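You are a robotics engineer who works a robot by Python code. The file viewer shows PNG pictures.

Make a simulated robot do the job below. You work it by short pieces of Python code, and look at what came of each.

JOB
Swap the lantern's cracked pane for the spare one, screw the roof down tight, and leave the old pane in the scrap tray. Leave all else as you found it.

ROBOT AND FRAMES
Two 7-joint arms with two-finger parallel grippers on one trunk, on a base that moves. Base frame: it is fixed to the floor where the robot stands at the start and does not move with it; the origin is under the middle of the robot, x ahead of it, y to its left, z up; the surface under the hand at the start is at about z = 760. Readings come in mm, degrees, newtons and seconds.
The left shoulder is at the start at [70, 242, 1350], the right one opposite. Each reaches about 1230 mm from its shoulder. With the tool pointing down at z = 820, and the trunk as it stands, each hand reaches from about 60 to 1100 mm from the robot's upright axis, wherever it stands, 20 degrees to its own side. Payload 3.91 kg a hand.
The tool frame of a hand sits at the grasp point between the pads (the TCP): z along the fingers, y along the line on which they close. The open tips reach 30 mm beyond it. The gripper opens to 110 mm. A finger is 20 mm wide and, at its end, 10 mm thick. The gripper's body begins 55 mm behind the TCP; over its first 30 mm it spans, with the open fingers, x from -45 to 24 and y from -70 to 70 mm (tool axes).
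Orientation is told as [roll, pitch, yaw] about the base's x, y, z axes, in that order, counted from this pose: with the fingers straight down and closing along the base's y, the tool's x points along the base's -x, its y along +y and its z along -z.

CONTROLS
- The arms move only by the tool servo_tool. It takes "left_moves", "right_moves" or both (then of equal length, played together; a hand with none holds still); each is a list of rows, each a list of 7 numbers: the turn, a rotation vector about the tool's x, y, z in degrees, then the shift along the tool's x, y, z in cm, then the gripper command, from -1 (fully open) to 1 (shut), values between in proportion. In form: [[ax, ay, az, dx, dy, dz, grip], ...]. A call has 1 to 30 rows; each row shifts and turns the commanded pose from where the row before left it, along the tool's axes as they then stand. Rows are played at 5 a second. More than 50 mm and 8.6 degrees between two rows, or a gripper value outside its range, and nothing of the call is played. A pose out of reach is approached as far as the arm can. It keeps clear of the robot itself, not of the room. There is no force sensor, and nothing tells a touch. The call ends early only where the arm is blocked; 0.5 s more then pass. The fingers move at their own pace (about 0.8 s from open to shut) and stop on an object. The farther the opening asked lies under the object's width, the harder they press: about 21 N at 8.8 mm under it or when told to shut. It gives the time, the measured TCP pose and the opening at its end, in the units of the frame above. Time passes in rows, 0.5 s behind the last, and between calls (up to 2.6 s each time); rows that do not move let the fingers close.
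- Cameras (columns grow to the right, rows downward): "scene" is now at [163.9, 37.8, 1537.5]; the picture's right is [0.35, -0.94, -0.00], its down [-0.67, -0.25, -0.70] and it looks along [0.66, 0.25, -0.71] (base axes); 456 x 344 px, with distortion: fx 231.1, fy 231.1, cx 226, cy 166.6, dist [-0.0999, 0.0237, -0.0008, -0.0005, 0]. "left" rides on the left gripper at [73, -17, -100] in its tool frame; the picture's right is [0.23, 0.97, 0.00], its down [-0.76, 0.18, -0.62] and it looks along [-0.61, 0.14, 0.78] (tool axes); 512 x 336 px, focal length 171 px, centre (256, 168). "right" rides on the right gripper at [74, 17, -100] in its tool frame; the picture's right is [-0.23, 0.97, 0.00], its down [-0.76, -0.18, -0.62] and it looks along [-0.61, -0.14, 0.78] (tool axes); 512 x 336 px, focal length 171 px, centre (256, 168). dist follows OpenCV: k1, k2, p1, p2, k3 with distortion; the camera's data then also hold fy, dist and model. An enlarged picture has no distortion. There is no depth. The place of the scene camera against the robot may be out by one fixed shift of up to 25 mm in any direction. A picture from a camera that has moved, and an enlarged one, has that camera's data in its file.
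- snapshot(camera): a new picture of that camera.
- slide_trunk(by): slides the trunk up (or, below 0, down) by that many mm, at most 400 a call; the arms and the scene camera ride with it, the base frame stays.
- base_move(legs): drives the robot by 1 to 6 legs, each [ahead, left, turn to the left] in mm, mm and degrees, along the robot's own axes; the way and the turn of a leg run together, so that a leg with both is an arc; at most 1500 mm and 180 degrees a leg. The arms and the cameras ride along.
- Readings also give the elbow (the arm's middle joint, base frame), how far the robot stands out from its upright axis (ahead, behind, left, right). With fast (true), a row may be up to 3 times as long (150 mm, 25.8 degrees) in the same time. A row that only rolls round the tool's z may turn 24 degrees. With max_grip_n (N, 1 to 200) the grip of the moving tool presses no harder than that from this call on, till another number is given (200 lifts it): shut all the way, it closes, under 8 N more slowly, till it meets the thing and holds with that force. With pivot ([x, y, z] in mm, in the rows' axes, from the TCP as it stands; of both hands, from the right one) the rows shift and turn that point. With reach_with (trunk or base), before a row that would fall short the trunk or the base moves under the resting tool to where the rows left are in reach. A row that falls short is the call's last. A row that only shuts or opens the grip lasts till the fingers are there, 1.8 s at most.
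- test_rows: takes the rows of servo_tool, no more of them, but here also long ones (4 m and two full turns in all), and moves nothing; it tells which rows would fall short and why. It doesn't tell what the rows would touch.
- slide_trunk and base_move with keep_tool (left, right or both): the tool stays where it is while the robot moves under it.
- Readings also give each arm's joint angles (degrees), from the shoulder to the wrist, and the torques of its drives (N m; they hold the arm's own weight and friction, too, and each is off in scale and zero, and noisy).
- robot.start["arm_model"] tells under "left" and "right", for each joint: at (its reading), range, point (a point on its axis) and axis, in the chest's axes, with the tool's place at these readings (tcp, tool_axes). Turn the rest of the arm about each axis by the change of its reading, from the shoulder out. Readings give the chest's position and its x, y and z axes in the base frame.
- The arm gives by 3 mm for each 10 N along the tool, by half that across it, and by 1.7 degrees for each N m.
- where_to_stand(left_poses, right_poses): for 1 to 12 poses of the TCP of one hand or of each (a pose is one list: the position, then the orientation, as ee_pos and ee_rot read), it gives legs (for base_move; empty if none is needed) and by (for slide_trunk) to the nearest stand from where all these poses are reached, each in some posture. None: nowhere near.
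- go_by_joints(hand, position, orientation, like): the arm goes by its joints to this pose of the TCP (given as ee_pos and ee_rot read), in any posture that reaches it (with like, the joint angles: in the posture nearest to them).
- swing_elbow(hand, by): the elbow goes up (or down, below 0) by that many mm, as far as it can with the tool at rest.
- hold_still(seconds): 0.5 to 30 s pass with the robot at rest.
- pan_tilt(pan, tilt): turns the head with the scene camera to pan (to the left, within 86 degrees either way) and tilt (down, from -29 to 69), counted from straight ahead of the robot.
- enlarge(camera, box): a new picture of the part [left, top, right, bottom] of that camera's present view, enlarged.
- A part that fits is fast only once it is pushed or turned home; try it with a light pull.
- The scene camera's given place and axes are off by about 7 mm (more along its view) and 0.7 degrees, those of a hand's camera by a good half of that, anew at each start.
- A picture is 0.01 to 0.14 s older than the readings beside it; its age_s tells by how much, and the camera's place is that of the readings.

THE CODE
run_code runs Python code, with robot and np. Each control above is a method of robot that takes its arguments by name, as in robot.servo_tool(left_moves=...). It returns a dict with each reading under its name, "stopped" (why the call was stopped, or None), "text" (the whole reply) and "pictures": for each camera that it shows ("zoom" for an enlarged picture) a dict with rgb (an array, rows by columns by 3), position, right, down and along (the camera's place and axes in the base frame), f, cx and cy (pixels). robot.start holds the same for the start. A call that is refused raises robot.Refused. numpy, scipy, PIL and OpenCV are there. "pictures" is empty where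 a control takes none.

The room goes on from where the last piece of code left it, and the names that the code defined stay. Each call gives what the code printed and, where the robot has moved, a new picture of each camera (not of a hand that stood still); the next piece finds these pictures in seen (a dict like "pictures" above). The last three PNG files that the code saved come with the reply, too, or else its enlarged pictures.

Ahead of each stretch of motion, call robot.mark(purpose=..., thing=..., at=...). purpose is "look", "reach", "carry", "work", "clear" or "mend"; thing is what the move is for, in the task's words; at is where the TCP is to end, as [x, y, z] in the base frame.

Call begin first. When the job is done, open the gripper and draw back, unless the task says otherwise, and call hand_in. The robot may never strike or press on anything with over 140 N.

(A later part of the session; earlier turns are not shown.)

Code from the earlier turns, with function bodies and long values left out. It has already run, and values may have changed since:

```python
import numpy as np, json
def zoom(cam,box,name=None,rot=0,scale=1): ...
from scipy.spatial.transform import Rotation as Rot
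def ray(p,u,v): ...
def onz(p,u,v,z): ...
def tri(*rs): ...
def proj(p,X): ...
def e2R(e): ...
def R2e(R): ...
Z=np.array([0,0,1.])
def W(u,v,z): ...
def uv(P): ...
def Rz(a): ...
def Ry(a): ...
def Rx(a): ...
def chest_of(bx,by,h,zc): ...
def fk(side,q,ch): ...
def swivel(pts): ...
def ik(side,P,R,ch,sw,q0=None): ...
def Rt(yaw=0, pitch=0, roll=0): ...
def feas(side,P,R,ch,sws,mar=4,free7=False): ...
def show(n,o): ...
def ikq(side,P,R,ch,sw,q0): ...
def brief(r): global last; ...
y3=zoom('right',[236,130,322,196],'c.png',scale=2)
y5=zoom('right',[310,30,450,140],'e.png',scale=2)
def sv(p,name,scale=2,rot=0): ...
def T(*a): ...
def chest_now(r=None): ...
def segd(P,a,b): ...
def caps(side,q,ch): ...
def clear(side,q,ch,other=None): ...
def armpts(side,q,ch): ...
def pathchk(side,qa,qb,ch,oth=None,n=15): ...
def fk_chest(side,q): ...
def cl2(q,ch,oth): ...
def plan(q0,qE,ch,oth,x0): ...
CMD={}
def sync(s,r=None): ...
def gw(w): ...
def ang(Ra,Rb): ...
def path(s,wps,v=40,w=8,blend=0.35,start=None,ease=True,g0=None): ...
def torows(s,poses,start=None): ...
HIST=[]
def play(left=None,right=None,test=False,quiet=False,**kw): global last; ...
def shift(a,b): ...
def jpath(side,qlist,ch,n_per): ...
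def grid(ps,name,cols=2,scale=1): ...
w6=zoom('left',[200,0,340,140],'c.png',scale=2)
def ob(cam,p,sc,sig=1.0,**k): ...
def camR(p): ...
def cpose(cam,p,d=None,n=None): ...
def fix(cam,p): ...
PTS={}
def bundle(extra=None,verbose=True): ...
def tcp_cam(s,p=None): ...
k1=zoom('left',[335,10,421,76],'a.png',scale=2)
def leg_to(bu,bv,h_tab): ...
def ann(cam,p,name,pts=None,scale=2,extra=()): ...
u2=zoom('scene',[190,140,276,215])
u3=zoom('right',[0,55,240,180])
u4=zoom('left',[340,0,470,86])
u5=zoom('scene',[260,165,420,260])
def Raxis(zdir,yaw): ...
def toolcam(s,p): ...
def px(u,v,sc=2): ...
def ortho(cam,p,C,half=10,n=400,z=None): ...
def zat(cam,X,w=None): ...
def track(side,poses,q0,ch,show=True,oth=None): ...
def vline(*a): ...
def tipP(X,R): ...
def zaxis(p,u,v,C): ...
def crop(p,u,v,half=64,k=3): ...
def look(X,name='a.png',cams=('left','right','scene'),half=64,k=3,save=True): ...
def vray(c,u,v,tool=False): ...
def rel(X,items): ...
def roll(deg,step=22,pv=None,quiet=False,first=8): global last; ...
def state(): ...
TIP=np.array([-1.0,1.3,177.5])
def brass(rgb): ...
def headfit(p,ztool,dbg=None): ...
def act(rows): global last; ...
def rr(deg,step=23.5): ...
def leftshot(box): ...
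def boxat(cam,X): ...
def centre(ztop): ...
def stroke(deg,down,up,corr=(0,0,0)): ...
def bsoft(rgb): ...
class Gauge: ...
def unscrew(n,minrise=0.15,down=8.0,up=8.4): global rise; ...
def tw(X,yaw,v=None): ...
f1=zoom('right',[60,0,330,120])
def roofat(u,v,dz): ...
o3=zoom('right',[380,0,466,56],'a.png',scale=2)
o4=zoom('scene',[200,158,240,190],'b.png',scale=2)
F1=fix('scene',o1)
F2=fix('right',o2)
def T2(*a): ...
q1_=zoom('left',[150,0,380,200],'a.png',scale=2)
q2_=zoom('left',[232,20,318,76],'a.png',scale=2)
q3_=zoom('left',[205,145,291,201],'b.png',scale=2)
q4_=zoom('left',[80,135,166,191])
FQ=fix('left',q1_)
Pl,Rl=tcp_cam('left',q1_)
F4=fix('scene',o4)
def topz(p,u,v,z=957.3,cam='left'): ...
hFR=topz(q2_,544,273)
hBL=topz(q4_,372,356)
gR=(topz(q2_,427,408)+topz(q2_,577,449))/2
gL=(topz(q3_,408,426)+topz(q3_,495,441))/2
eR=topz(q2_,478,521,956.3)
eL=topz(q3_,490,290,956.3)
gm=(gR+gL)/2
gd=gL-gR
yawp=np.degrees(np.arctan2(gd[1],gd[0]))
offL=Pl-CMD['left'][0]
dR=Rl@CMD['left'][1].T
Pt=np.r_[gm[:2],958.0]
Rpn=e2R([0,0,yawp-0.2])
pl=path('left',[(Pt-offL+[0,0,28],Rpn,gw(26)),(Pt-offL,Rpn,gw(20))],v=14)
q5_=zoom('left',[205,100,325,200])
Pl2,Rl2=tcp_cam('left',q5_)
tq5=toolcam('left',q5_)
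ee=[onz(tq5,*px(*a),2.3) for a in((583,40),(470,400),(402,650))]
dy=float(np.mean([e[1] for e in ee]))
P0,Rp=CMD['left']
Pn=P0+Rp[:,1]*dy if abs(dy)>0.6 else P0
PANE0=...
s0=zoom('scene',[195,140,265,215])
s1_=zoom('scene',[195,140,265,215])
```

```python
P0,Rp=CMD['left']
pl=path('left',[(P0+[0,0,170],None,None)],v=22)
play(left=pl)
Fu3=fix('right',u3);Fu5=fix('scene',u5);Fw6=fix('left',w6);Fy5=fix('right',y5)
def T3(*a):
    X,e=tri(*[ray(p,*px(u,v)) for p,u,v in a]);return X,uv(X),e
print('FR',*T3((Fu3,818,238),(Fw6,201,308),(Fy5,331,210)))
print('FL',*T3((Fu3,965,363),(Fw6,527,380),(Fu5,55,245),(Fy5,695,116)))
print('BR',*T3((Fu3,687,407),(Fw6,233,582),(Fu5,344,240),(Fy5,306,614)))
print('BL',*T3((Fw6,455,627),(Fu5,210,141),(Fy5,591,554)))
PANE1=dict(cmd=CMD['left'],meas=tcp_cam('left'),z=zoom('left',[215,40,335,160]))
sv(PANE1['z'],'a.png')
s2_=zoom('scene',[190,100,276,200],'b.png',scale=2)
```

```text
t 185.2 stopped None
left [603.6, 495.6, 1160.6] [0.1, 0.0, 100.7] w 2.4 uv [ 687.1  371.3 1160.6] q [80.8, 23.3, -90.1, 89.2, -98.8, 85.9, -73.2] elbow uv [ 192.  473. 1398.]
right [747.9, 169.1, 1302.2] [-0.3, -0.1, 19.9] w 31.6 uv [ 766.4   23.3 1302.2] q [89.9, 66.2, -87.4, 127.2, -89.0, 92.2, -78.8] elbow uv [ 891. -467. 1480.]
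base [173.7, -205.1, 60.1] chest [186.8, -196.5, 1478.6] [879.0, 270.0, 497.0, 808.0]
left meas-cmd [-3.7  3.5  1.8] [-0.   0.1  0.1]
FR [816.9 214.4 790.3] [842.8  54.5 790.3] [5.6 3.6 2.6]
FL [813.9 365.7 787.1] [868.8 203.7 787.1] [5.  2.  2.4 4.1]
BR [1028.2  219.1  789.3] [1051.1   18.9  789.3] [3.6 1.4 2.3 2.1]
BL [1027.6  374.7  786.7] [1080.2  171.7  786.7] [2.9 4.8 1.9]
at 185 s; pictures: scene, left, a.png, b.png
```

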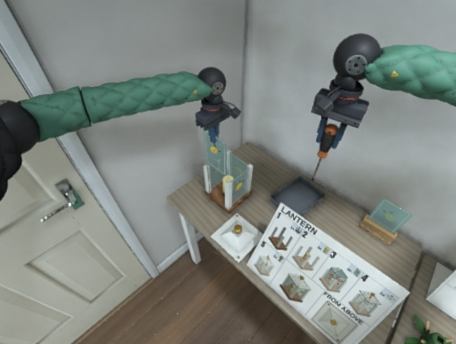

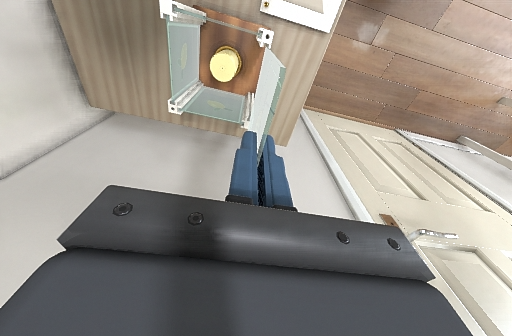

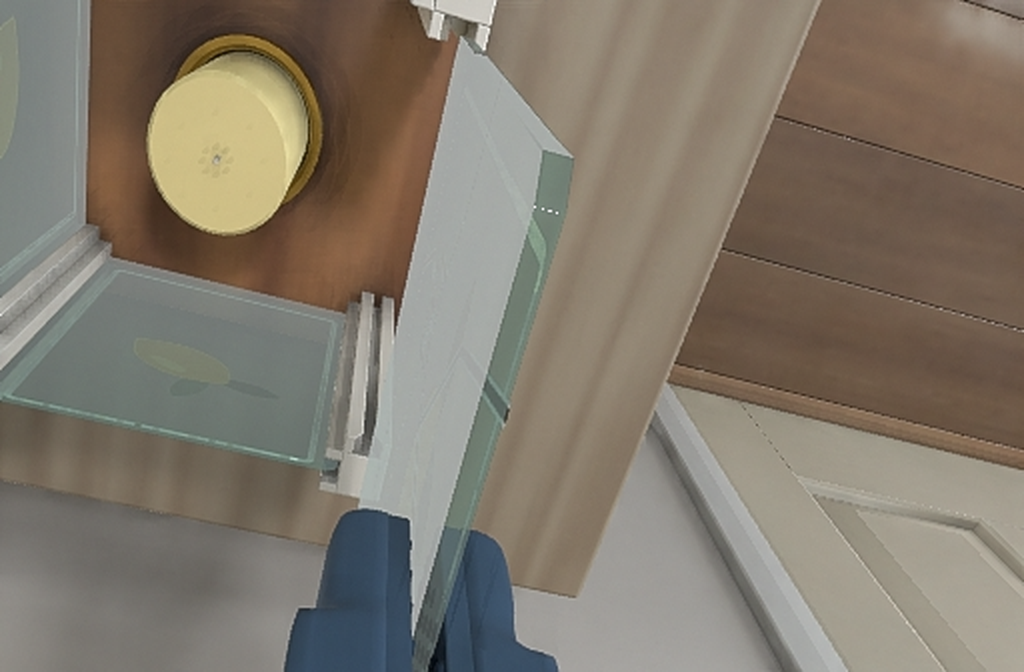

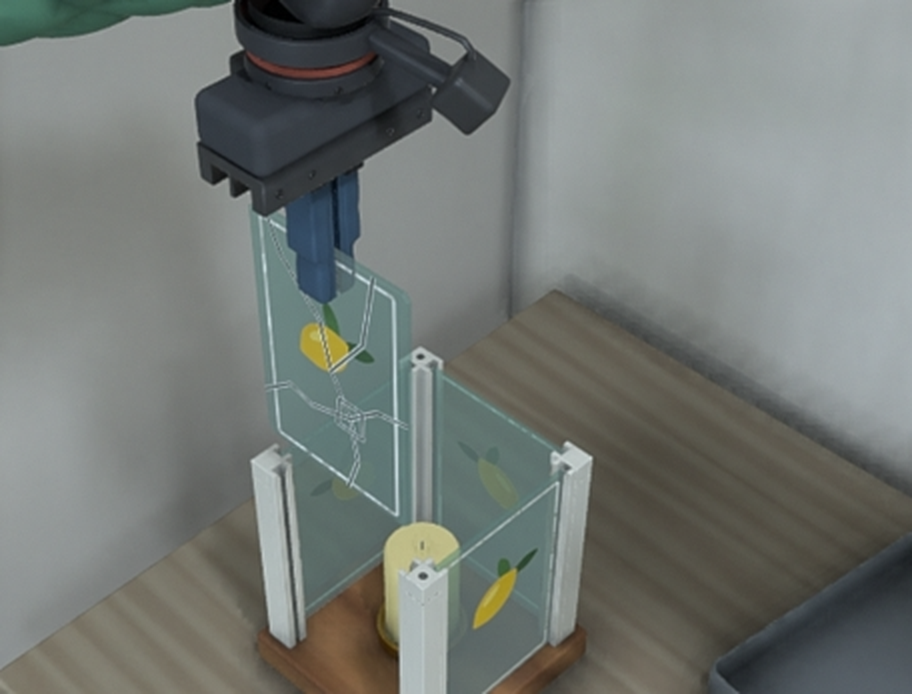

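```python
CARD=np.array([W(563+(709-563)*t,v,761+262*t) for t in np.linspace(0,1,12) for v in np.linspace(-365,76,20)]+[W(748-(748-690)*t,v,761+225*t) for t in np.linspace(0,1,6) for v in np.linspace(-345,60,12)])
LANT=np.array([W(u,v,z) for u in (679,756,833) for v in (291,368,445) for z in np.linspace(780,958,6)]+[W(622,185,835),W(622,185,800)])
def Rtray(th,yaw=-4.0):
    return Rz(yaw)@Ry(-(90-th))@e2R([0,0,90])
print(Rtray(40))
TC=np.array([921.7,293.5,0]);YT=-4.0
fw=np.array([np.cos(np.radians(YT)),np.sin(np.radians(YT)),0])
B=TC+np.array([0,4,765.5])+fw*92
def grip_pose(th,dz=0): R=Rtray(th);return B-R[:,2]*173.5+[0,0,dz],R
P0,Rp=CMD['left']
wps=[(W(715,290,1158),Rz(8)@Ry(-6)@e2R([0,0,90]),None),(W(780,205,1105),Rtray(68,2),None),(W(870,165,985),Rtray(46,-3),None),(*grip_pose(40,22),None)]
pl=path('left',wps,v=36)
chD=chest_now();Pr,Rr_=CMD['right'];drv=np.linspace(Pr-Rr_[:,2]*100,Pr+Rr_@TIP,12)
track('left',pl,last['left_joint angles'],chD,2,(drv,))
def panepts(P,R): return np.array([P+R@[x,0,z] for x in np.linspace(-59,59,5) for z in np.linspace(2,174,7)])
from scipy.spatial.distance import cdist
print([(int(cdist(panepts(P,R),LANT).min()),int(cdist(panepts(P,R),CARD).min()),int(cdist(panepts(P,R),drv).min())) for P,R,g in pl])
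print(panepts(*grip_pose(0))[[0,6,28,34]])
play(left=pl,test=True)
```

```text
[[-0.1 -0.6  0.8]
 [-1.   0.  -0.1]
 [-0.  -0.8 -0.6]]
0 [ 81.  22. -90.  90. -99.  85. -72.] 0.0 [280. 156.  72. 175.] [ 693.  358. 1159.] [ 208.  483. 1388.]
2 [  80.   20.  -90.   93. -102.   82.  -68.] 0.0 [227. 157.  81. 117.] [ 713.  301. 1156.] [ 226.  474. 1377.]
4 [  77.   17.  -90.   94. -109.   74.  -67.] 0.0 [171. 135.  98.  62.] [ 748.  246. 1131.] [ 246.  457. 1349.]
6 [  72.   14.  -90.   93. -117.   64.  -67.] 0.0 [137. 127. 120.  20.] [ 788.  203. 1093.] [ 264.  435. 1310.]
8 [  67.   12.  -90.   88. -124.   52.  -69.] 0.0 [ 99. 103. 146.   3.] [ 829.  183. 1040.] [ 272.  409. 1262.]
10 [  62.    8.  -90.   80. -130.   39.  -72.] 0.0 [ 76.  80. 182.   9.] [869. 164. 984.] [ 285.  373. 1216.]
12 [  58.    3.  -91.   71. -132.   30.  -75.] 0.0 [ 61.  84. 227.  42.] [905. 139. 927.] [ 309.  328. 1183.]
14 [  56.    0.  -92.   65. -131.   25.  -77.] 0.0 [ 51.  70. 252.  50.] [922. 127. 899.] [ 324.  303. 1170.]
[(31, 223, 289), (40, 198, 263), (35, 166, 228), (18, 140, 197), (37, 124, 169), (20, 115, 144), (45, 113, 129), (64, 114, 131), (76, 120, 144), (85, 135, 164), (90, 156, 187), (108, 174, 213), (129, 182, 241), (146, 187, 262), (151, 189, 270)]
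[[ 846.5  361.9  765.5]
 [1018.1  349.9  765.5]
 [ 838.3  244.2  765.5]
 [1009.9  232.2  765.5]]
TEST 15 every row is in reach
at 185 s; pictures: scene
```

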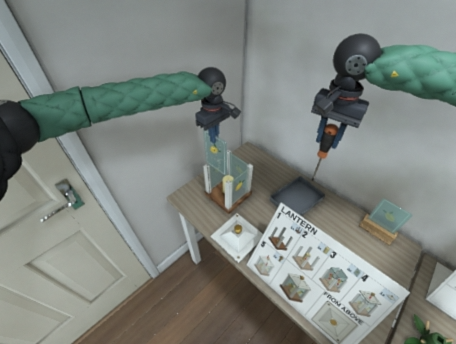

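```python
wps=[(W(712,290,1175),Rz(8)@Ry(-8)@e2R([0,0,90]),None),(W(775,203,1122),Rtray(66,2),None),(W(870,165,988),Rtray(46,-3),None),(*grip_pose(40,22),None)]
pl=path('left',wps,v=34)
print([int(cdist(panepts(P,R),LANT).min()) for P,R,g in pl])
robot.mark(purpose="carry",thing="cracked pane to the scrap tray",at=list(map(float,grip_pose(40)[0])))
play(left=pl)
m1_=zoom('scene',[265,150,345,220],'a.png',scale=2);m2_=zoom('right',[255,60,345,160],'b.png',scale=2);m3_=zoom('left',[150,20,370,190],'c.png',scale=2)
Pl,Rl=tcp_cam('left');print(Pl-CMD['left'][0])
pp=panepts(Pl,Rl);pts={str(i):pp[i] for i in (0,6,28,34)}
ann('scene',m1_,'a.png',pts);ann('right',m2_,'b.png',pts);ann('left',m3_,'c.png',pts)
```

```text
[33, 44, 47, 39, 38, 26, 32, 55, 70, 81, 86, 88, 96, 114, 132, 147, 151]
t 189.0 stopped None
left [879.0, 301.5, 896.5] [-49.9, 0.1, 86.0] w 2.4 uv [920.4 128.2 896.5] q [55.7, 0.9, -91.0, 65.5, -130.7, 25.3, -78.6] elbow uv [ 309.  295. 1174.]
right [747.6, 169.4, 1302.2] [-0.3, -0.1, 19.9] w 31.6 uv [ 766.2   23.6 1302.2] q [90.0, 65.8, -87.3, 127.1, -88.9, 92.4, -78.5] elbow uv [ 891. -459. 1481.]
base [173.7, -205.1, 60.1] chest [188.3, -198.8, 1478.0] [816.0, 270.0, 308.0, 809.0]
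left meas-cmd [-1.9  1.1 -2.5] [-0.1  0.1 -0. ]
[-1.5  0.9 -0.2]
at 189 s; pictures: scene, left, a.png, b.png, c.png
```

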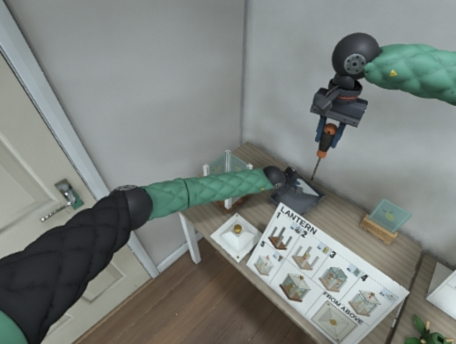

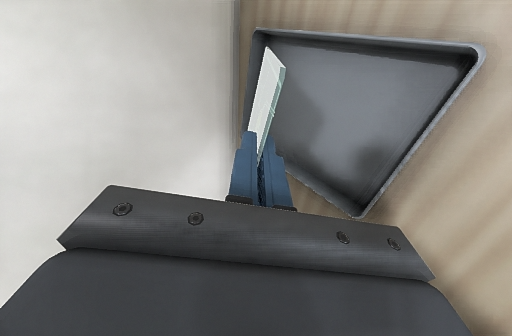

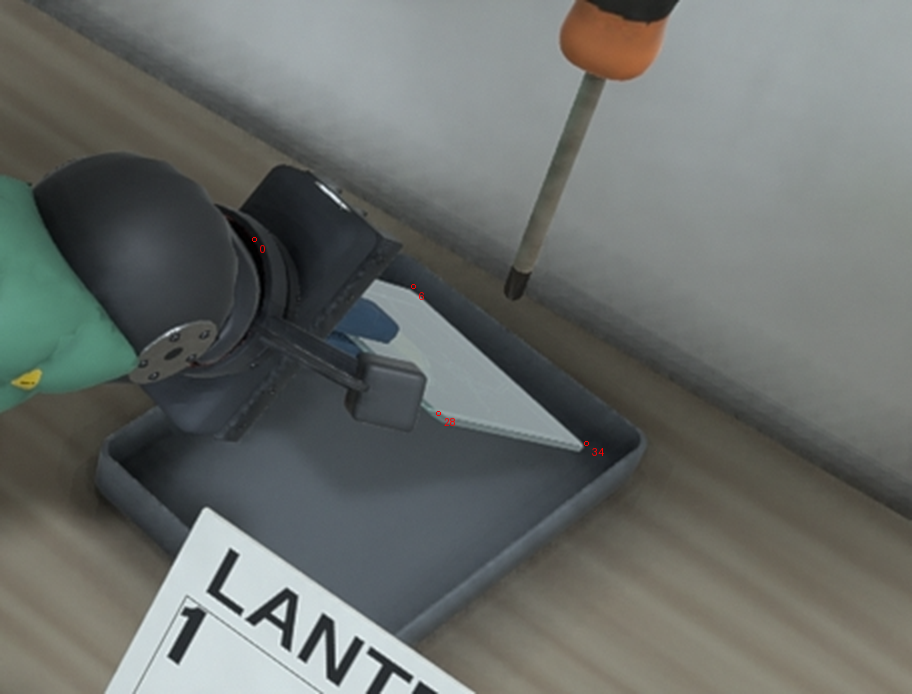

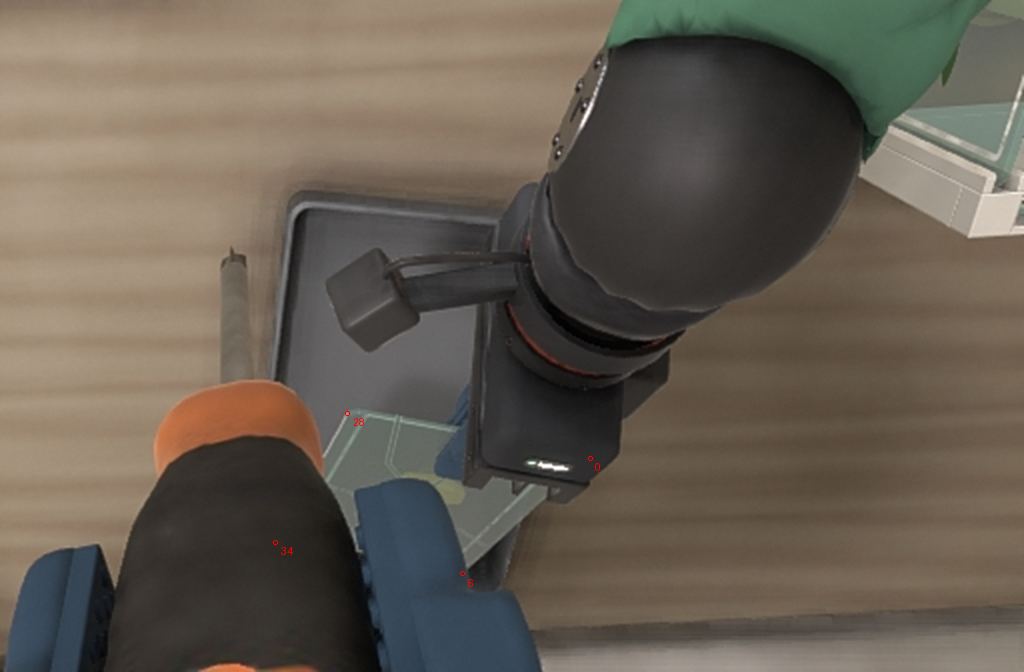

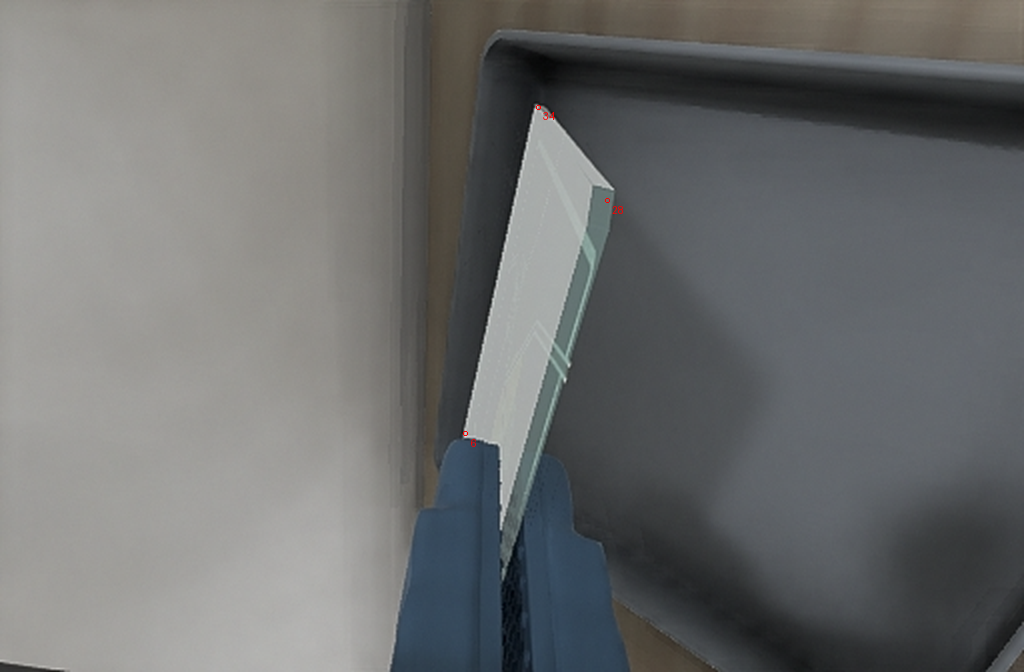

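```python
Fm=fix('left',m3_)
rim=[onz(Fm,*px(*a),788) for a in((520,38),(1020,75))];print('rim right',rim,'rim far',[onz(Fm,*px(*a),788) for a in((483,70),(440,440))])
for a in((580,88),(1020,150)):
    o,d=ray(Fm,*px(*a));print('floor edge',o+d*(rim[0][1]+4-o[1])/d[1])
offL=Pl-CMD['left'][0]
B=TC+np.array([0,4,765.0])+fw*93.5
def relpose(t,w=20):
    phi=np.radians(37+(5.5-37)*t);th=40+20*t;d=28*(1-t)+1.5*t;R=Rtray(th)
    E=B+171*(-np.cos(phi)*fw+np.sin(phi)*Z)+R[:,1]*1.5*(1-t);F=E+R[:,2]*d
    return F-30*R[:,2]-w/2*R[:,1]-offL,R
Pg_,Rg_=grip_pose(40);Pg_=Pg_-offL
print(Pg_,relpose(0)[0],relpose(1)[0])
pl=path('left',[(Pg_,Rg_,None)],v=8)
play(left=pl,quiet=True);print(last['left_joint torques'],HIST[-2][1]['left_joint torques'])
m4_=zoom('left',[150,20,370,190])
pl=[(Pg_,Rg_,gw(12)),(relpose(0)[0],Rg_,gw(20)),(relpose(0)[0],Rg_,gw(20))]
ts=[.04,.12,.22,.33,.44,.55,.66,.76,.85,.92,.97,1.0]
pl+=[(*relpose(t),gw(20)) for t in ts]
play(left=pl)
m5_=zoom('left',[150,20,370,190]);grid([m4_,m5_],'a.png',scale=1.4)
m1_=zoom('scene',[265,150,345,220],'b.png',scale=2)
```

```text
rim right [array([1020.3,  216.3,  788. ]), array([873.7, 211.6, 788. ])] rim far [array([1036.3,  226.1,  788. ]), array([1030.6,  359.9,  788. ])]
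floor edge [1102.1  220.3  670.3]
floor edge [879.3 220.3 745. ]
[883.9 299.4 876.8] [884.1 299.4 875.9] [841.1 302.4 811.3]
[55.81, -13.85, 16.55, 12.19, 0.44, -1.08, -0.12] [56.88, -15.1, 16.82, 12.53, 0.68, -1.22, -0.17]
t 194.6 stopped None
left [840.7, 305.4, 810.1] [-30.0, 0.1, 86.0] w 19.4 uv [883.5 139.4 810.1] q [57.3, -2.6, -98.2, 57.9, -119.6, 38.0, -83.9] elbow uv [ 339.  277. 1183.]
right [748.1, 169.1, 1302.1] [-0.3, -0.1, 19.9] w 31.6 uv [ 766.6   23.2 1302.1] q [90.0, 65.8, -87.4, 127.1, -88.9, 92.4, -78.5] elbow uv [ 894. -458. 1484.]
base [173.7, -205.1, 60.1] chest [188.5, -199.0, 1478.0] [808.0, 270.0, 307.0, 810.0]
left meas-cmd [-0.4  3.  -1.2] [-0.1  0.   0. ]
at 195 s; pictures: scene, left, a.png, b.png
```

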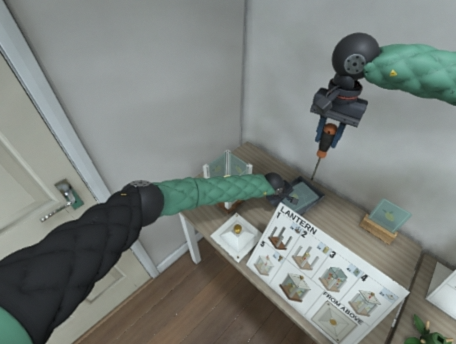

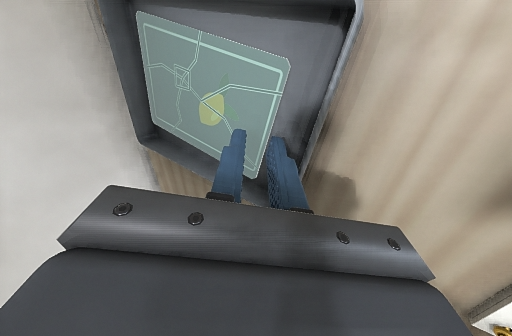

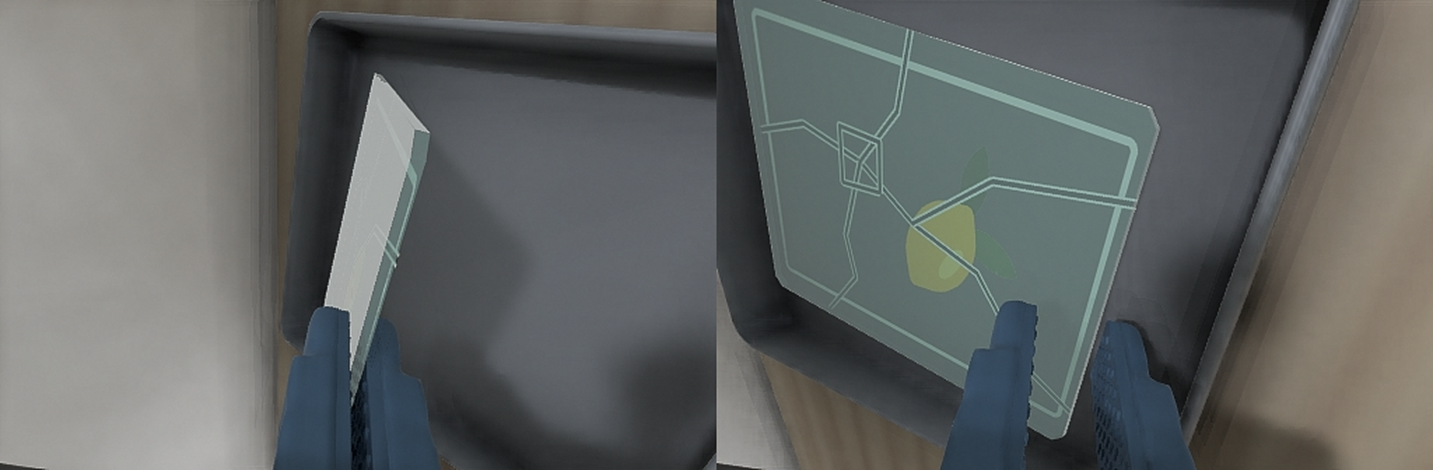

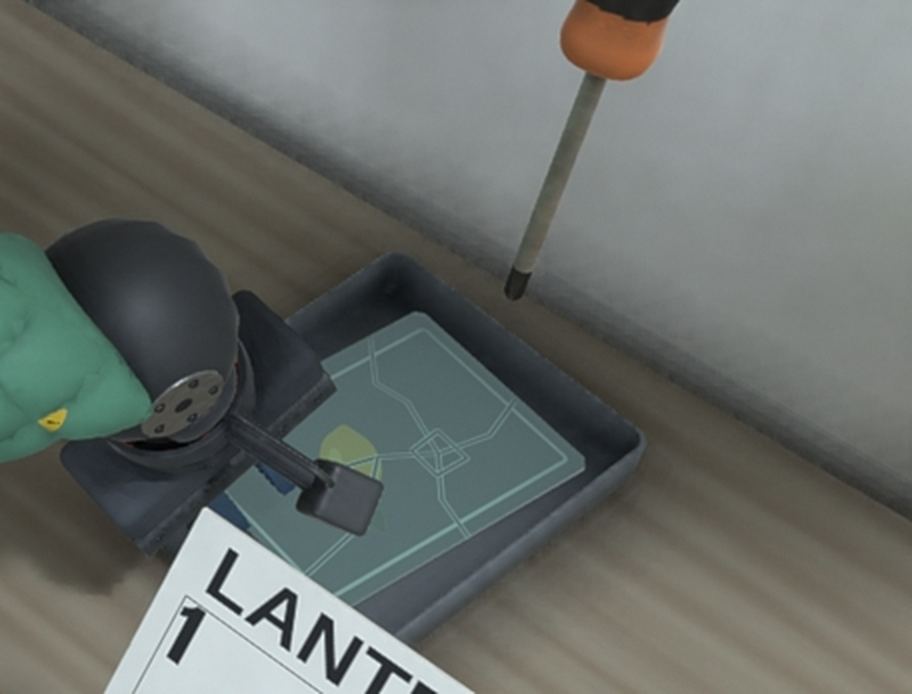

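```python
Ff1=fix('right',f1);Fy3=fix('right',y3)
TL=T3((Fu3,268,363),(Fu5,674,262),(Fy3,720,494),(Ff1,547,661));TR=T3((Fu3,37,255),(Fu5,854,353),(Fy3,377,593),(Ff1,431,661));print(TL,TR)
print('slot L',T3((Fu3,420,288),(Fu5,586,366),(Fy3,647,235),(Ff1,580,574)),'slot R',T3((Fu3,241,195),(Fu5,747,456),(Fy3,358,337),(Ff1,476,577)))
SP=(TL[0]+TR[0])/2;dsp=TL[0]-TR[0];yawS=np.degrees(np.arctan2(dsp[1],dsp[0]))-180;print(SP,uv(SP),yawS,np.linalg.norm(dsp))
x,y,h=last['robot x, y, heading'];b0=np.array([x,y,0]);print(uv(b0),h-11)
BASE_A=(uv(b0)[0],uv(b0)[1],h-11)
tb=(222,-236,22.0);b1=W(tb[0],tb[1],0);dh=tb[2]+11-h
Ppre=np.r_[SP[:2],SP[2]+62];Rpre=e2R([0,0,yawS])
P_pre0=b0+Rz(-dh)@(Ppre-b1);R_pre0=Rz(-dh)@Rpre;print(uv(P_pre0),R2e(R_pre0),leg_to(*tb))
P0,Rl=CMD['left']
wps=[(P0-Rl[:,2]*12+[0,0,22],Rl,gw(24),20),(P0+[5,5,95],Rz(-25)@Ry(-18)@e2R([0,0,90]),gw(30)),(P_pre0*0.7+P0*0.3+[0,0,45],Rz(-85)@Ry(0)@e2R([0,0,90]),None),(P_pre0,R_pre0,gw(30))]
pl=path('left',wps,v=35,w=8.3);print(len(pl))
track('left',pl,last['left_joint angles'],chD,2,(drv,))
play(left=pl,test=True)
```

```text
(array([1089.9,   19.2,  930.9]), array([1073.5, -189.2,  930.9]), array([2.6, 1.3, 2.2, 3.4])) (array([1110.3,  -95. ,  930. ]), array([1071.8, -305.1,  930. ]), array([2.3, 3.3, 1.1, 1.5]))
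slot L (array([1082.6,   20.3,  791.6]), array([1066.6, -186.6,  791.6]), array([1.1, 1.7, 2. , 1.7])) slot R (array([1103.9,  -96.1,  793. ]), array([1065.3, -304.9,  793. ]), array([1.2, 3.7, 0.5, 2. ]))
[1100.1  -37.9  930.5] [1072.6 -247.1  930.5] -79.87780327831315 115.93416822061819
[ 131.4 -234.5    0. ] 49.1
[893.7 143.1 992.5] [  0.    0.  -52.8] [73.53130656686237, -54.437880228276605, -27.100000000000005]
22
0 [  58.   -3.  -98.   58. -120.   39.  -83.] 0.0 [ 52.  55. 270.  73.] [882. 137. 816.] [ 348.  285. 1178.]
2 [  60.   -2.  -98.   62. -118.   42.  -85.] 0.0 [ 56.  72. 252.  55.] [880. 138. 849.] [ 347.  303. 1197.]
4 [  64.   -4.  -98.   61. -107.   52. -102.] 0.0 [ 88.  74. 252.  44.] [886. 140. 889.] [ 371.  303. 1229.]
6 [  67.   -6.  -98.   59. -102.   59. -118.] 0.0 [ 94.  68. 257.  44.] [889. 140. 918.] [ 391.  298. 1254.]
8 [  69.   -7.  -99.   58. -100.   64. -133.] 0.0 [ 89.  74. 261.  35.] [890. 141. 937.] [ 405.  294. 1274.]
10 [  71.   -8. -100.   57.  -99.   68. -147.] 0.0 [ 92.  90. 266.  29.] [890. 141. 957.] [ 418.  289. 1294.]
12 [  74.  -10. -102.   57.  -98.   72. -160.] 0.0 [102. 111. 271.  29.] [890. 141. 976.] [ 430.  284. 1315.]
14 [  80.  -11. -112.   59.  -90.   67. -172.] 8.7 [108. 125. 271.  25.] [891. 141. 985.] [ 446.  284. 1364.]
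16 [  87.  -12. -121.   68.  -90.   58. -172.] 60.2 [ 86. 140. 264. -10.] [892. 142. 987.] [ 451.  291. 1421.]
18 [  96.  -16. -134.   76.  -90.   43. -172.] 105.5 [ 62. 146. 291. -46.] [893. 143. 990.] [ 472.  264. 1497.]
20 [ 104.  -23. -147.   81.  -93.   26. -172.] 132.4 [ 36. 143. 347. -53.] [894. 143. 992.] [ 494.  208. 1557.]
21 [ 104.  -22. -147.   81.  -95.   26. -172.] 135.6 [ 33. 143. 346. -53.] [894. 143. 992.] [ 493.  209. 1559.]
TEST 22 left hand would fall short: row 15, 16, 17, 18, 19, 20, 21 (row 15: joint 7 at its end (1 is at the shoulder); short by 2.0 mm and 5.0 degrees; another posture of the arm reaches the last pose; with reach_with the robot looks for a place from which the rows are in reach)
at 195 s; pictures: scene
```

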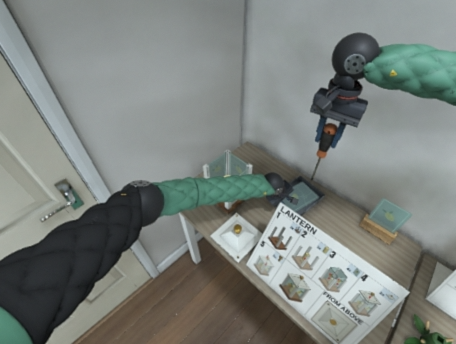

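```python
wps=[(P0-Rl[:,2]*12+[0,0,22],Rl,gw(24),20),(P0+[8,8,100],Rz(25)@Ry(-15)@e2R([0,0,90]),gw(30)),(P_pre0*0.7+P0*0.3+[0,0,35],e2R([0,0,200]),None),(P_pre0,R_pre0,gw(30))]
pl=path('left',wps,v=35,w=8.4);print(len(pl))
track('left',pl,last['left_joint angles'],chD,4,(drv,))
r=play(left=pl,test=True)
if 'every row' in r['text']:
    robot.mark(purpose="clear",thing="cracked pane",at=list(map(float,P_pre0)))
    play(left=pl)
    m6_=zoom('scene',[265,150,345,220],'a.png',scale=2)
```

```text
31
0 [  58.   -3.  -98.   58. -120.   39.  -83.] 0.0 [ 52.  55. 270.  73.] [882. 137. 816.] [ 348.  285. 1178.]
4 [  62.   -4.  -96.   63. -124.   55.  -61.] 0.0 [ 59. 102. 260.  17.] [886. 141. 883.] [ 367.  295. 1214.]
8 [  63.   -7.  -92.   61. -124.   70.  -32.] 0.0 [ 92. 115. 280.   3.] [892. 142. 925.] [ 393.  275. 1229.]
12 [  62.   -9.  -87.   58. -124.   79.   -3.] 0.0 [112. 110. 294.   9.] [891. 142. 949.] [ 401.  261. 1226.]
16 [  61.  -10.  -80.   57. -123.   85.   25.] 0.0 [130. 109. 305.  21.] [891. 141. 972.] [ 405.  250. 1220.]
20 [  59.  -11.  -76.   57. -127.   88.   57.] 0.0 [129. 115. 314.  21.] [892. 142. 979.] [ 402.  241. 1207.]
24 [  57.  -11.  -71.   57. -131.   91.   88.] 0.0 [124. 131. 326.  19.] [892. 142. 985.] [ 400.  229. 1194.]
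28 [  54.  -12.  -66.   57. -137.   93.  119.] 0.0 [118. 131. 340.  17.] [893. 143. 991.] [ 398.  215. 1179.]
30 [  54.  -13.  -65.   57. -138.   94.  127.] 0.0 [119. 134. 344.  16.] [894. 143. 992.] [ 398.  211. 1176.]
TEST 31 every row is in reach
t 201.5 stopped None
left [847.5, 311.5, 990.3] [-0.2, -0.1, -52.7] w 29.4 uv [891.4 144.1 990.3] q [55.1, -10.9, -67.8, 58.1, -134.0, 92.4, 128.0] elbow uv [ 385.  216. 1190.]
right [748.1, 169.1, 1302.1] [-0.3, -0.1, 19.9] w 31.6 uv [ 766.6   23.2 1302.1] q [90.0, 65.8, -87.4, 127.1, -89.0, 92.4, -78.4] elbow uv [ 894. -458. 1484.]
base [173.7, -205.1, 60.1] chest [189.0, -197.7, 1480.0] [847.0, 270.0, 314.0, 810.0]
left meas-cmd [-2.5  0.5 -2.2] [-0.2  0.1  0.1]
at 202 s; pictures: scene, left, a.png
```

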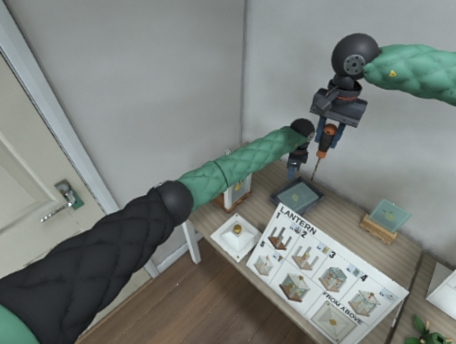

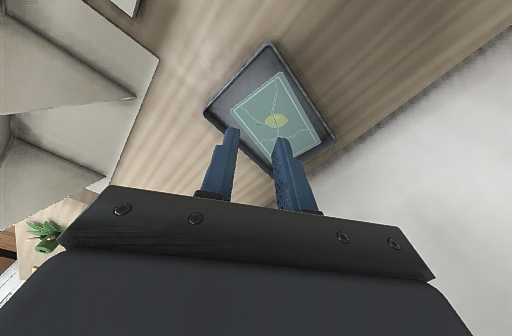

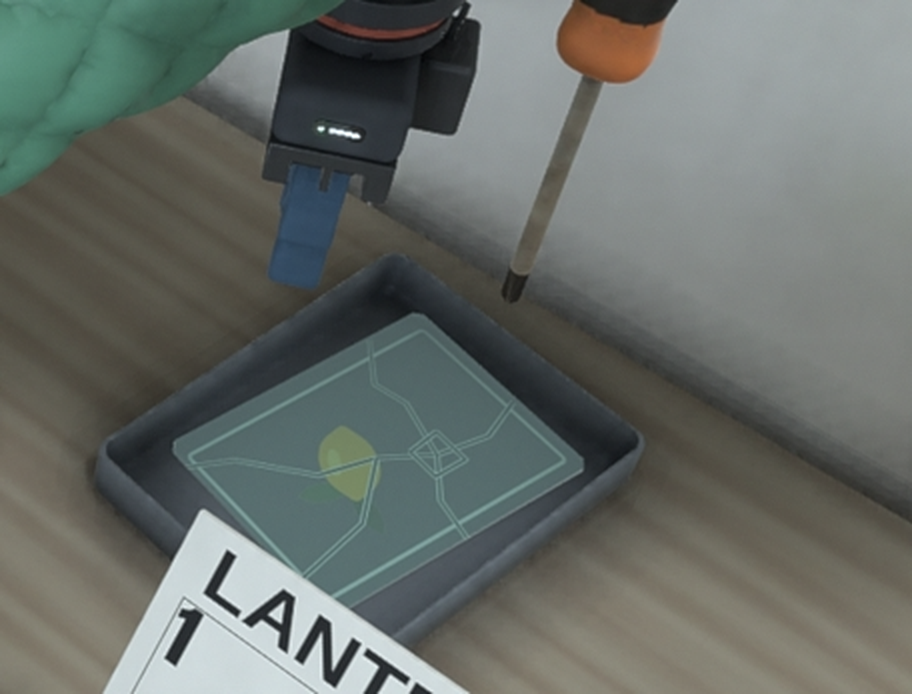

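```python
pL=robot.snapshot(camera='left')['pictures']['left'];tl=toolcam('left',pL)
print('rail front',[onz(tl,*a,-55) for a in((108,185),(400,224))])
for a in((58,240),(436,280),(50,257),(440,292)):
    o,d=ray(tl,*a);print(a,[o+d*(x-o[0])/d[0] for x in (24,)])
print('corner',vline(('left',k1,290,450,2),('scene',u2,531,20,2),('scene',s2_,513,200,2),('left',u4,180,480,2),('left',PANE0['full'],50,165,1)))
print('table back',[uv(onz(p,*px(u,v),761)) for p,u,v in((Fu5,0,45),(Fu5,880,510),(Fu3,87,150),(Fu3,1024,625),(Fy3,148,470),(Fy3,1000,192),(Ff1,400,606),(fix('scene',u2),590,17))])
bw=zoom('left',[330,30,512,150],'a.png',scale=2)
bw2=zoom('right',[140,135,420,200],'b.png',scale=2)
bw3=zoom('scene',[330,170,456,290],'c.png',scale=2)
```

```text
rail front [array([ 23. , -54.1, -55. ]), array([ 25.5,  51.7, -55. ])]
(58, 240) [array([ 24. , -52.7, -73.6])]
(436, 280) [array([ 24. ,  51.4, -74. ])]
(50, 257) [array([ 24. , -51.3, -77.3])]
(440, 292) [array([ 24. ,  49.6, -77.3])]
corner (array([1030.3,  543.7,    0. ]), array([  1.3,   7.6,   6.3,   2.5, -17.7]))
table back [array([1062.9,  417.1,  761. ]), array([1121.9, -401.8,  761. ]), array([1119.6, -422.7,  761. ]), array([1123.3,  431.4,  761. ]), array([1117.6, -427.1,  761. ]), array([1124.9,  -51.3,  761. ]), array([1117.5, -426.8,  761. ]), array([1125.6,  562.7,  761. ])]
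at 202 s; pictures: a.png, b.png, c.png
```

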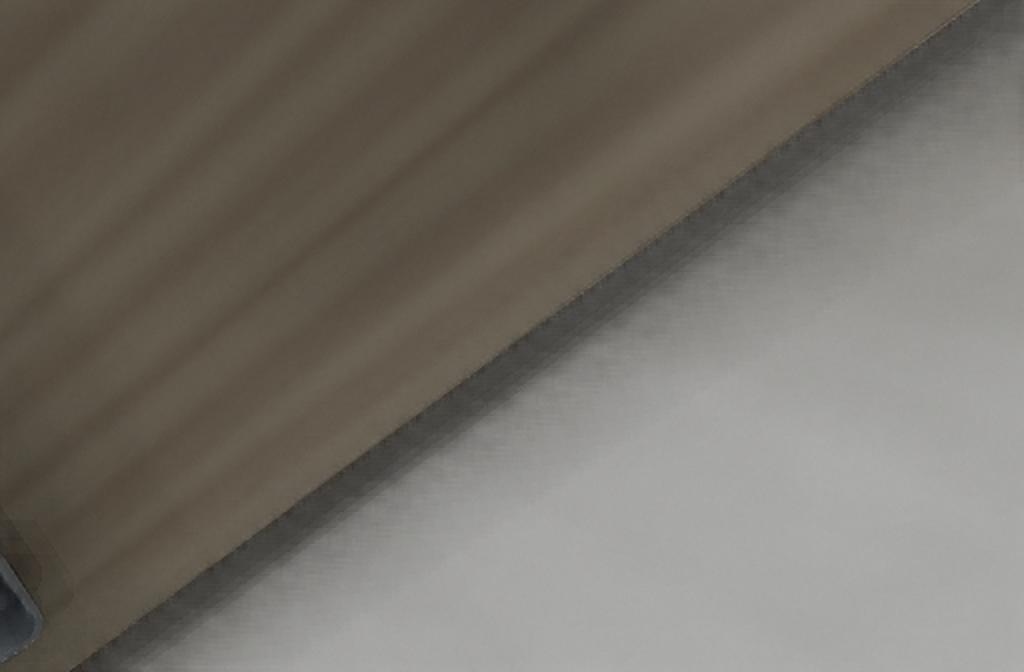

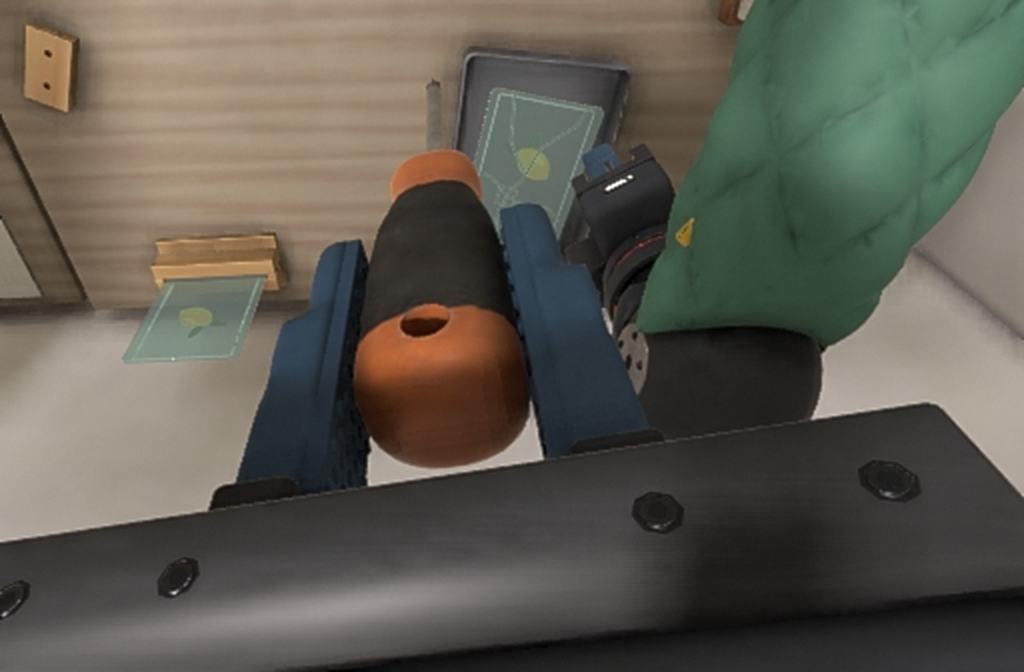

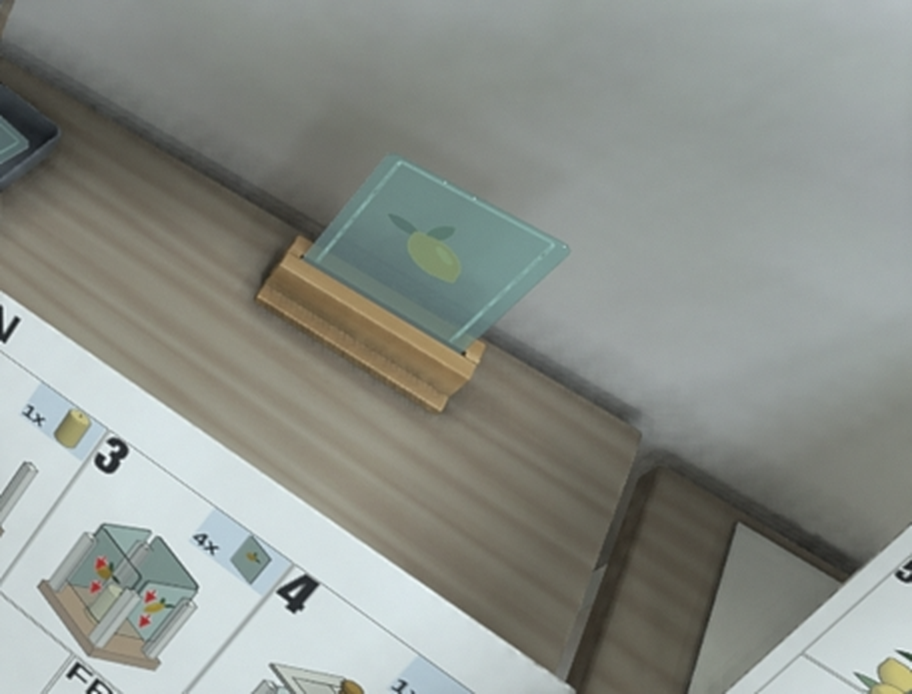

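```python
tb=(197,-236,22.0)
robot.mark(purpose="reach",thing="spare pane",at=list(map(float,np.r_[SP[:2],SP[2]+2])))
r=robot.base_move(legs=[leg_to(*tb)]);brief(r)
sync('left');sync('right')
sp1=zoom('left',[170,10,350,200],'a.png',scale=2)
sp2=zat('scene',SP-[0,0,50]);sp3=zoom('right',[150,100,400,210])
pts=dict(TL=TL[0],TR=TR[0])
ann('scene',sp2,'b.png',pts);ann('right',sp3,'c.png',pts);ann('left',sp1,'a.png',pts)
```

```text
t 203.4 stopped None
left [1073.3, -30.0, 992.1] [-0.2, -0.3, -79.5] w 29.4 uv [1047.9 -234.2  992.1] q [55.0, -10.7, -67.8, 58.3, -134.0, 92.4, 127.9] elbow uv [ 629.   55. 1188.]
right [919.2, -114.1, 1302.8] [0.1, -0.3, -6.7] w 31.6 uv [ 880.5 -287.4 1302.8] q [90.0, 65.9, -87.3, 127.5, -89.2, 92.1, -78.2] elbow uv [ 775. -781. 1480.]
base [241.9, -195.1, 33.4] chest [257.2, -191.6, 1478.2] [847.0, 270.0, 317.0, 808.0]
at 203 s; pictures: scene, right, left, b.png, c.png, a.png
```

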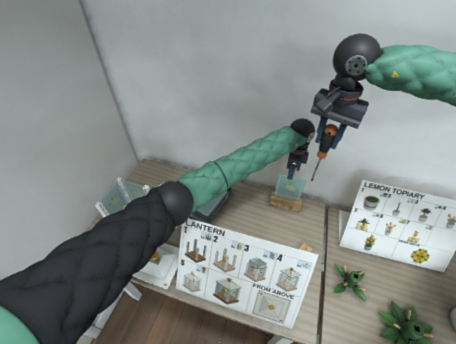

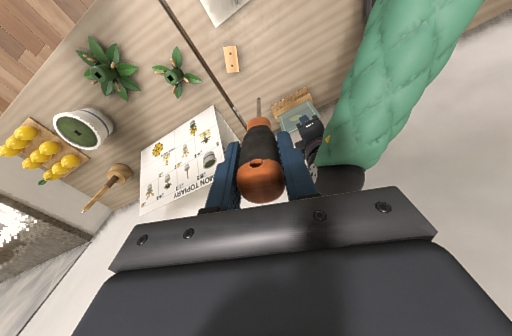

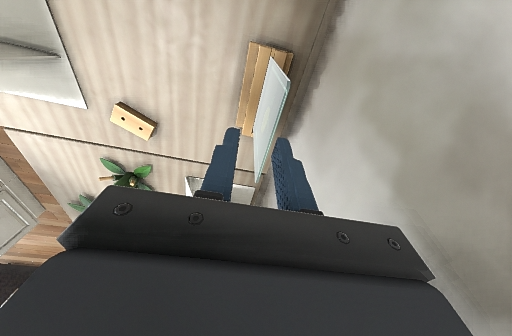

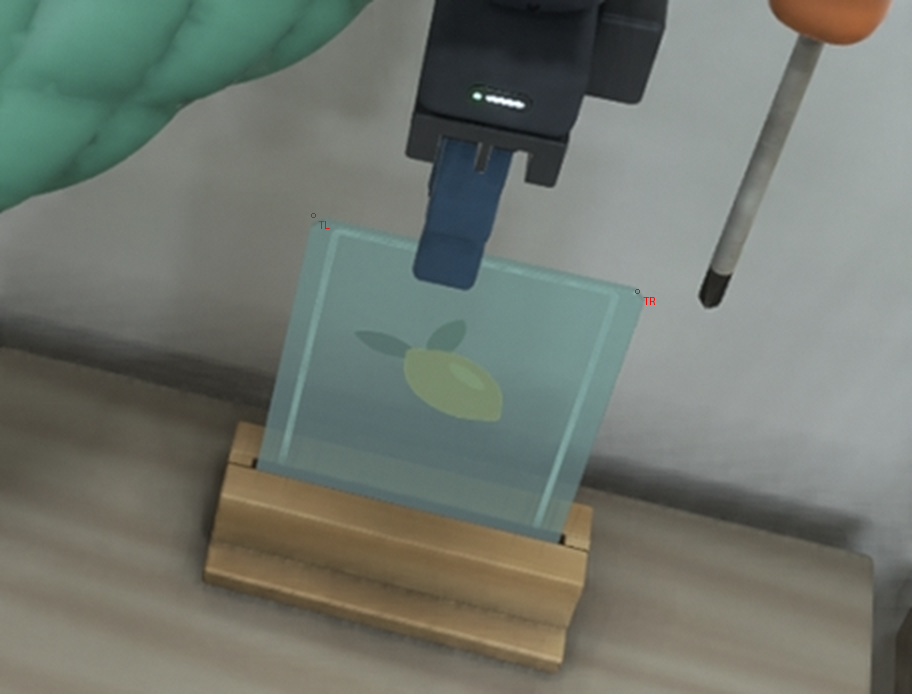

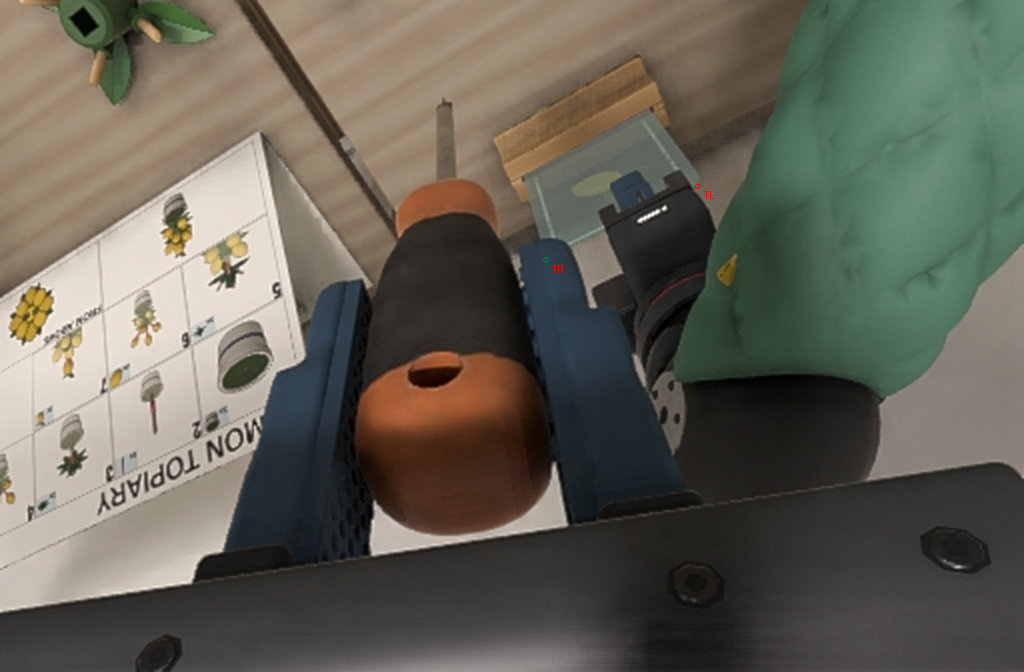

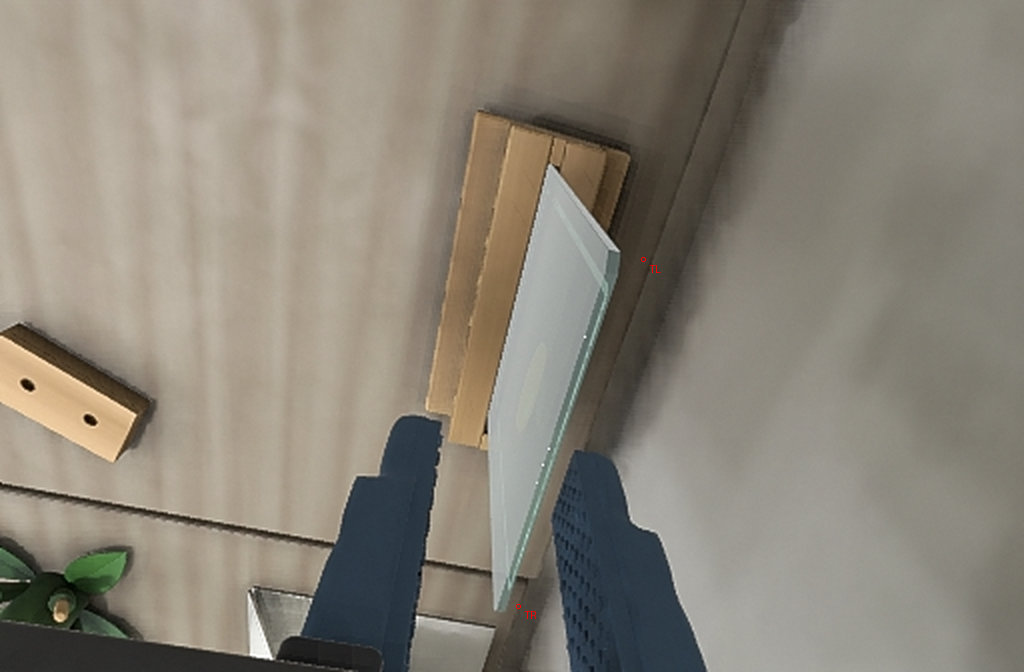

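```python
sp4=zoom('left',[240,45,326,101],'a.png',scale=2);sp5=zoom('left',[215,135,301,191],'b.png',scale=2)
Fa=fix('left',sp1);Fb=fix('scene',sp2)
cTL=T3((Fa,613,252),(Fb,311,226));cTR=T3((Fa,499,610),(Fb,643,298));cL=T3((Fa,553,167),(Fb,258,469));cR=T3((Fa,490,440),(Fb,559,541))
for c in(cTL,cTR,cL,cR): print(c)
print(np.linalg.norm(cTL[0]-cTR[0]),np.linalg.norm(cL[0]-cR[0]))
print('holes',uv(onz(Fa,*px(28,385),780)),uv(PTS['h1']))
```

```text
(array([1081.8,   17.8,  933.9]), array([1065.3, -188.9,  933.9]), array([0.3, 0.3]))
(array([1104. ,  -97.2,  933.3]), array([1065.2, -306.1,  933.3]), array([0.7, 0.7]))
(array([1077.3,   17.5,  794.7]), array([1060.9, -188.3,  794.7]), array([1.2, 1.2]))
(array([1099.6, -100.8,  798.1]), array([1060.2, -308.8,  798.1]), array([2.5, 2.5]))
117.13083836892389 120.4639764977608
holes [ 818.  -342.6  780. ] [ 816.7 -339.7  780.1]
at 203 s; pictures: a.png, b.png
```

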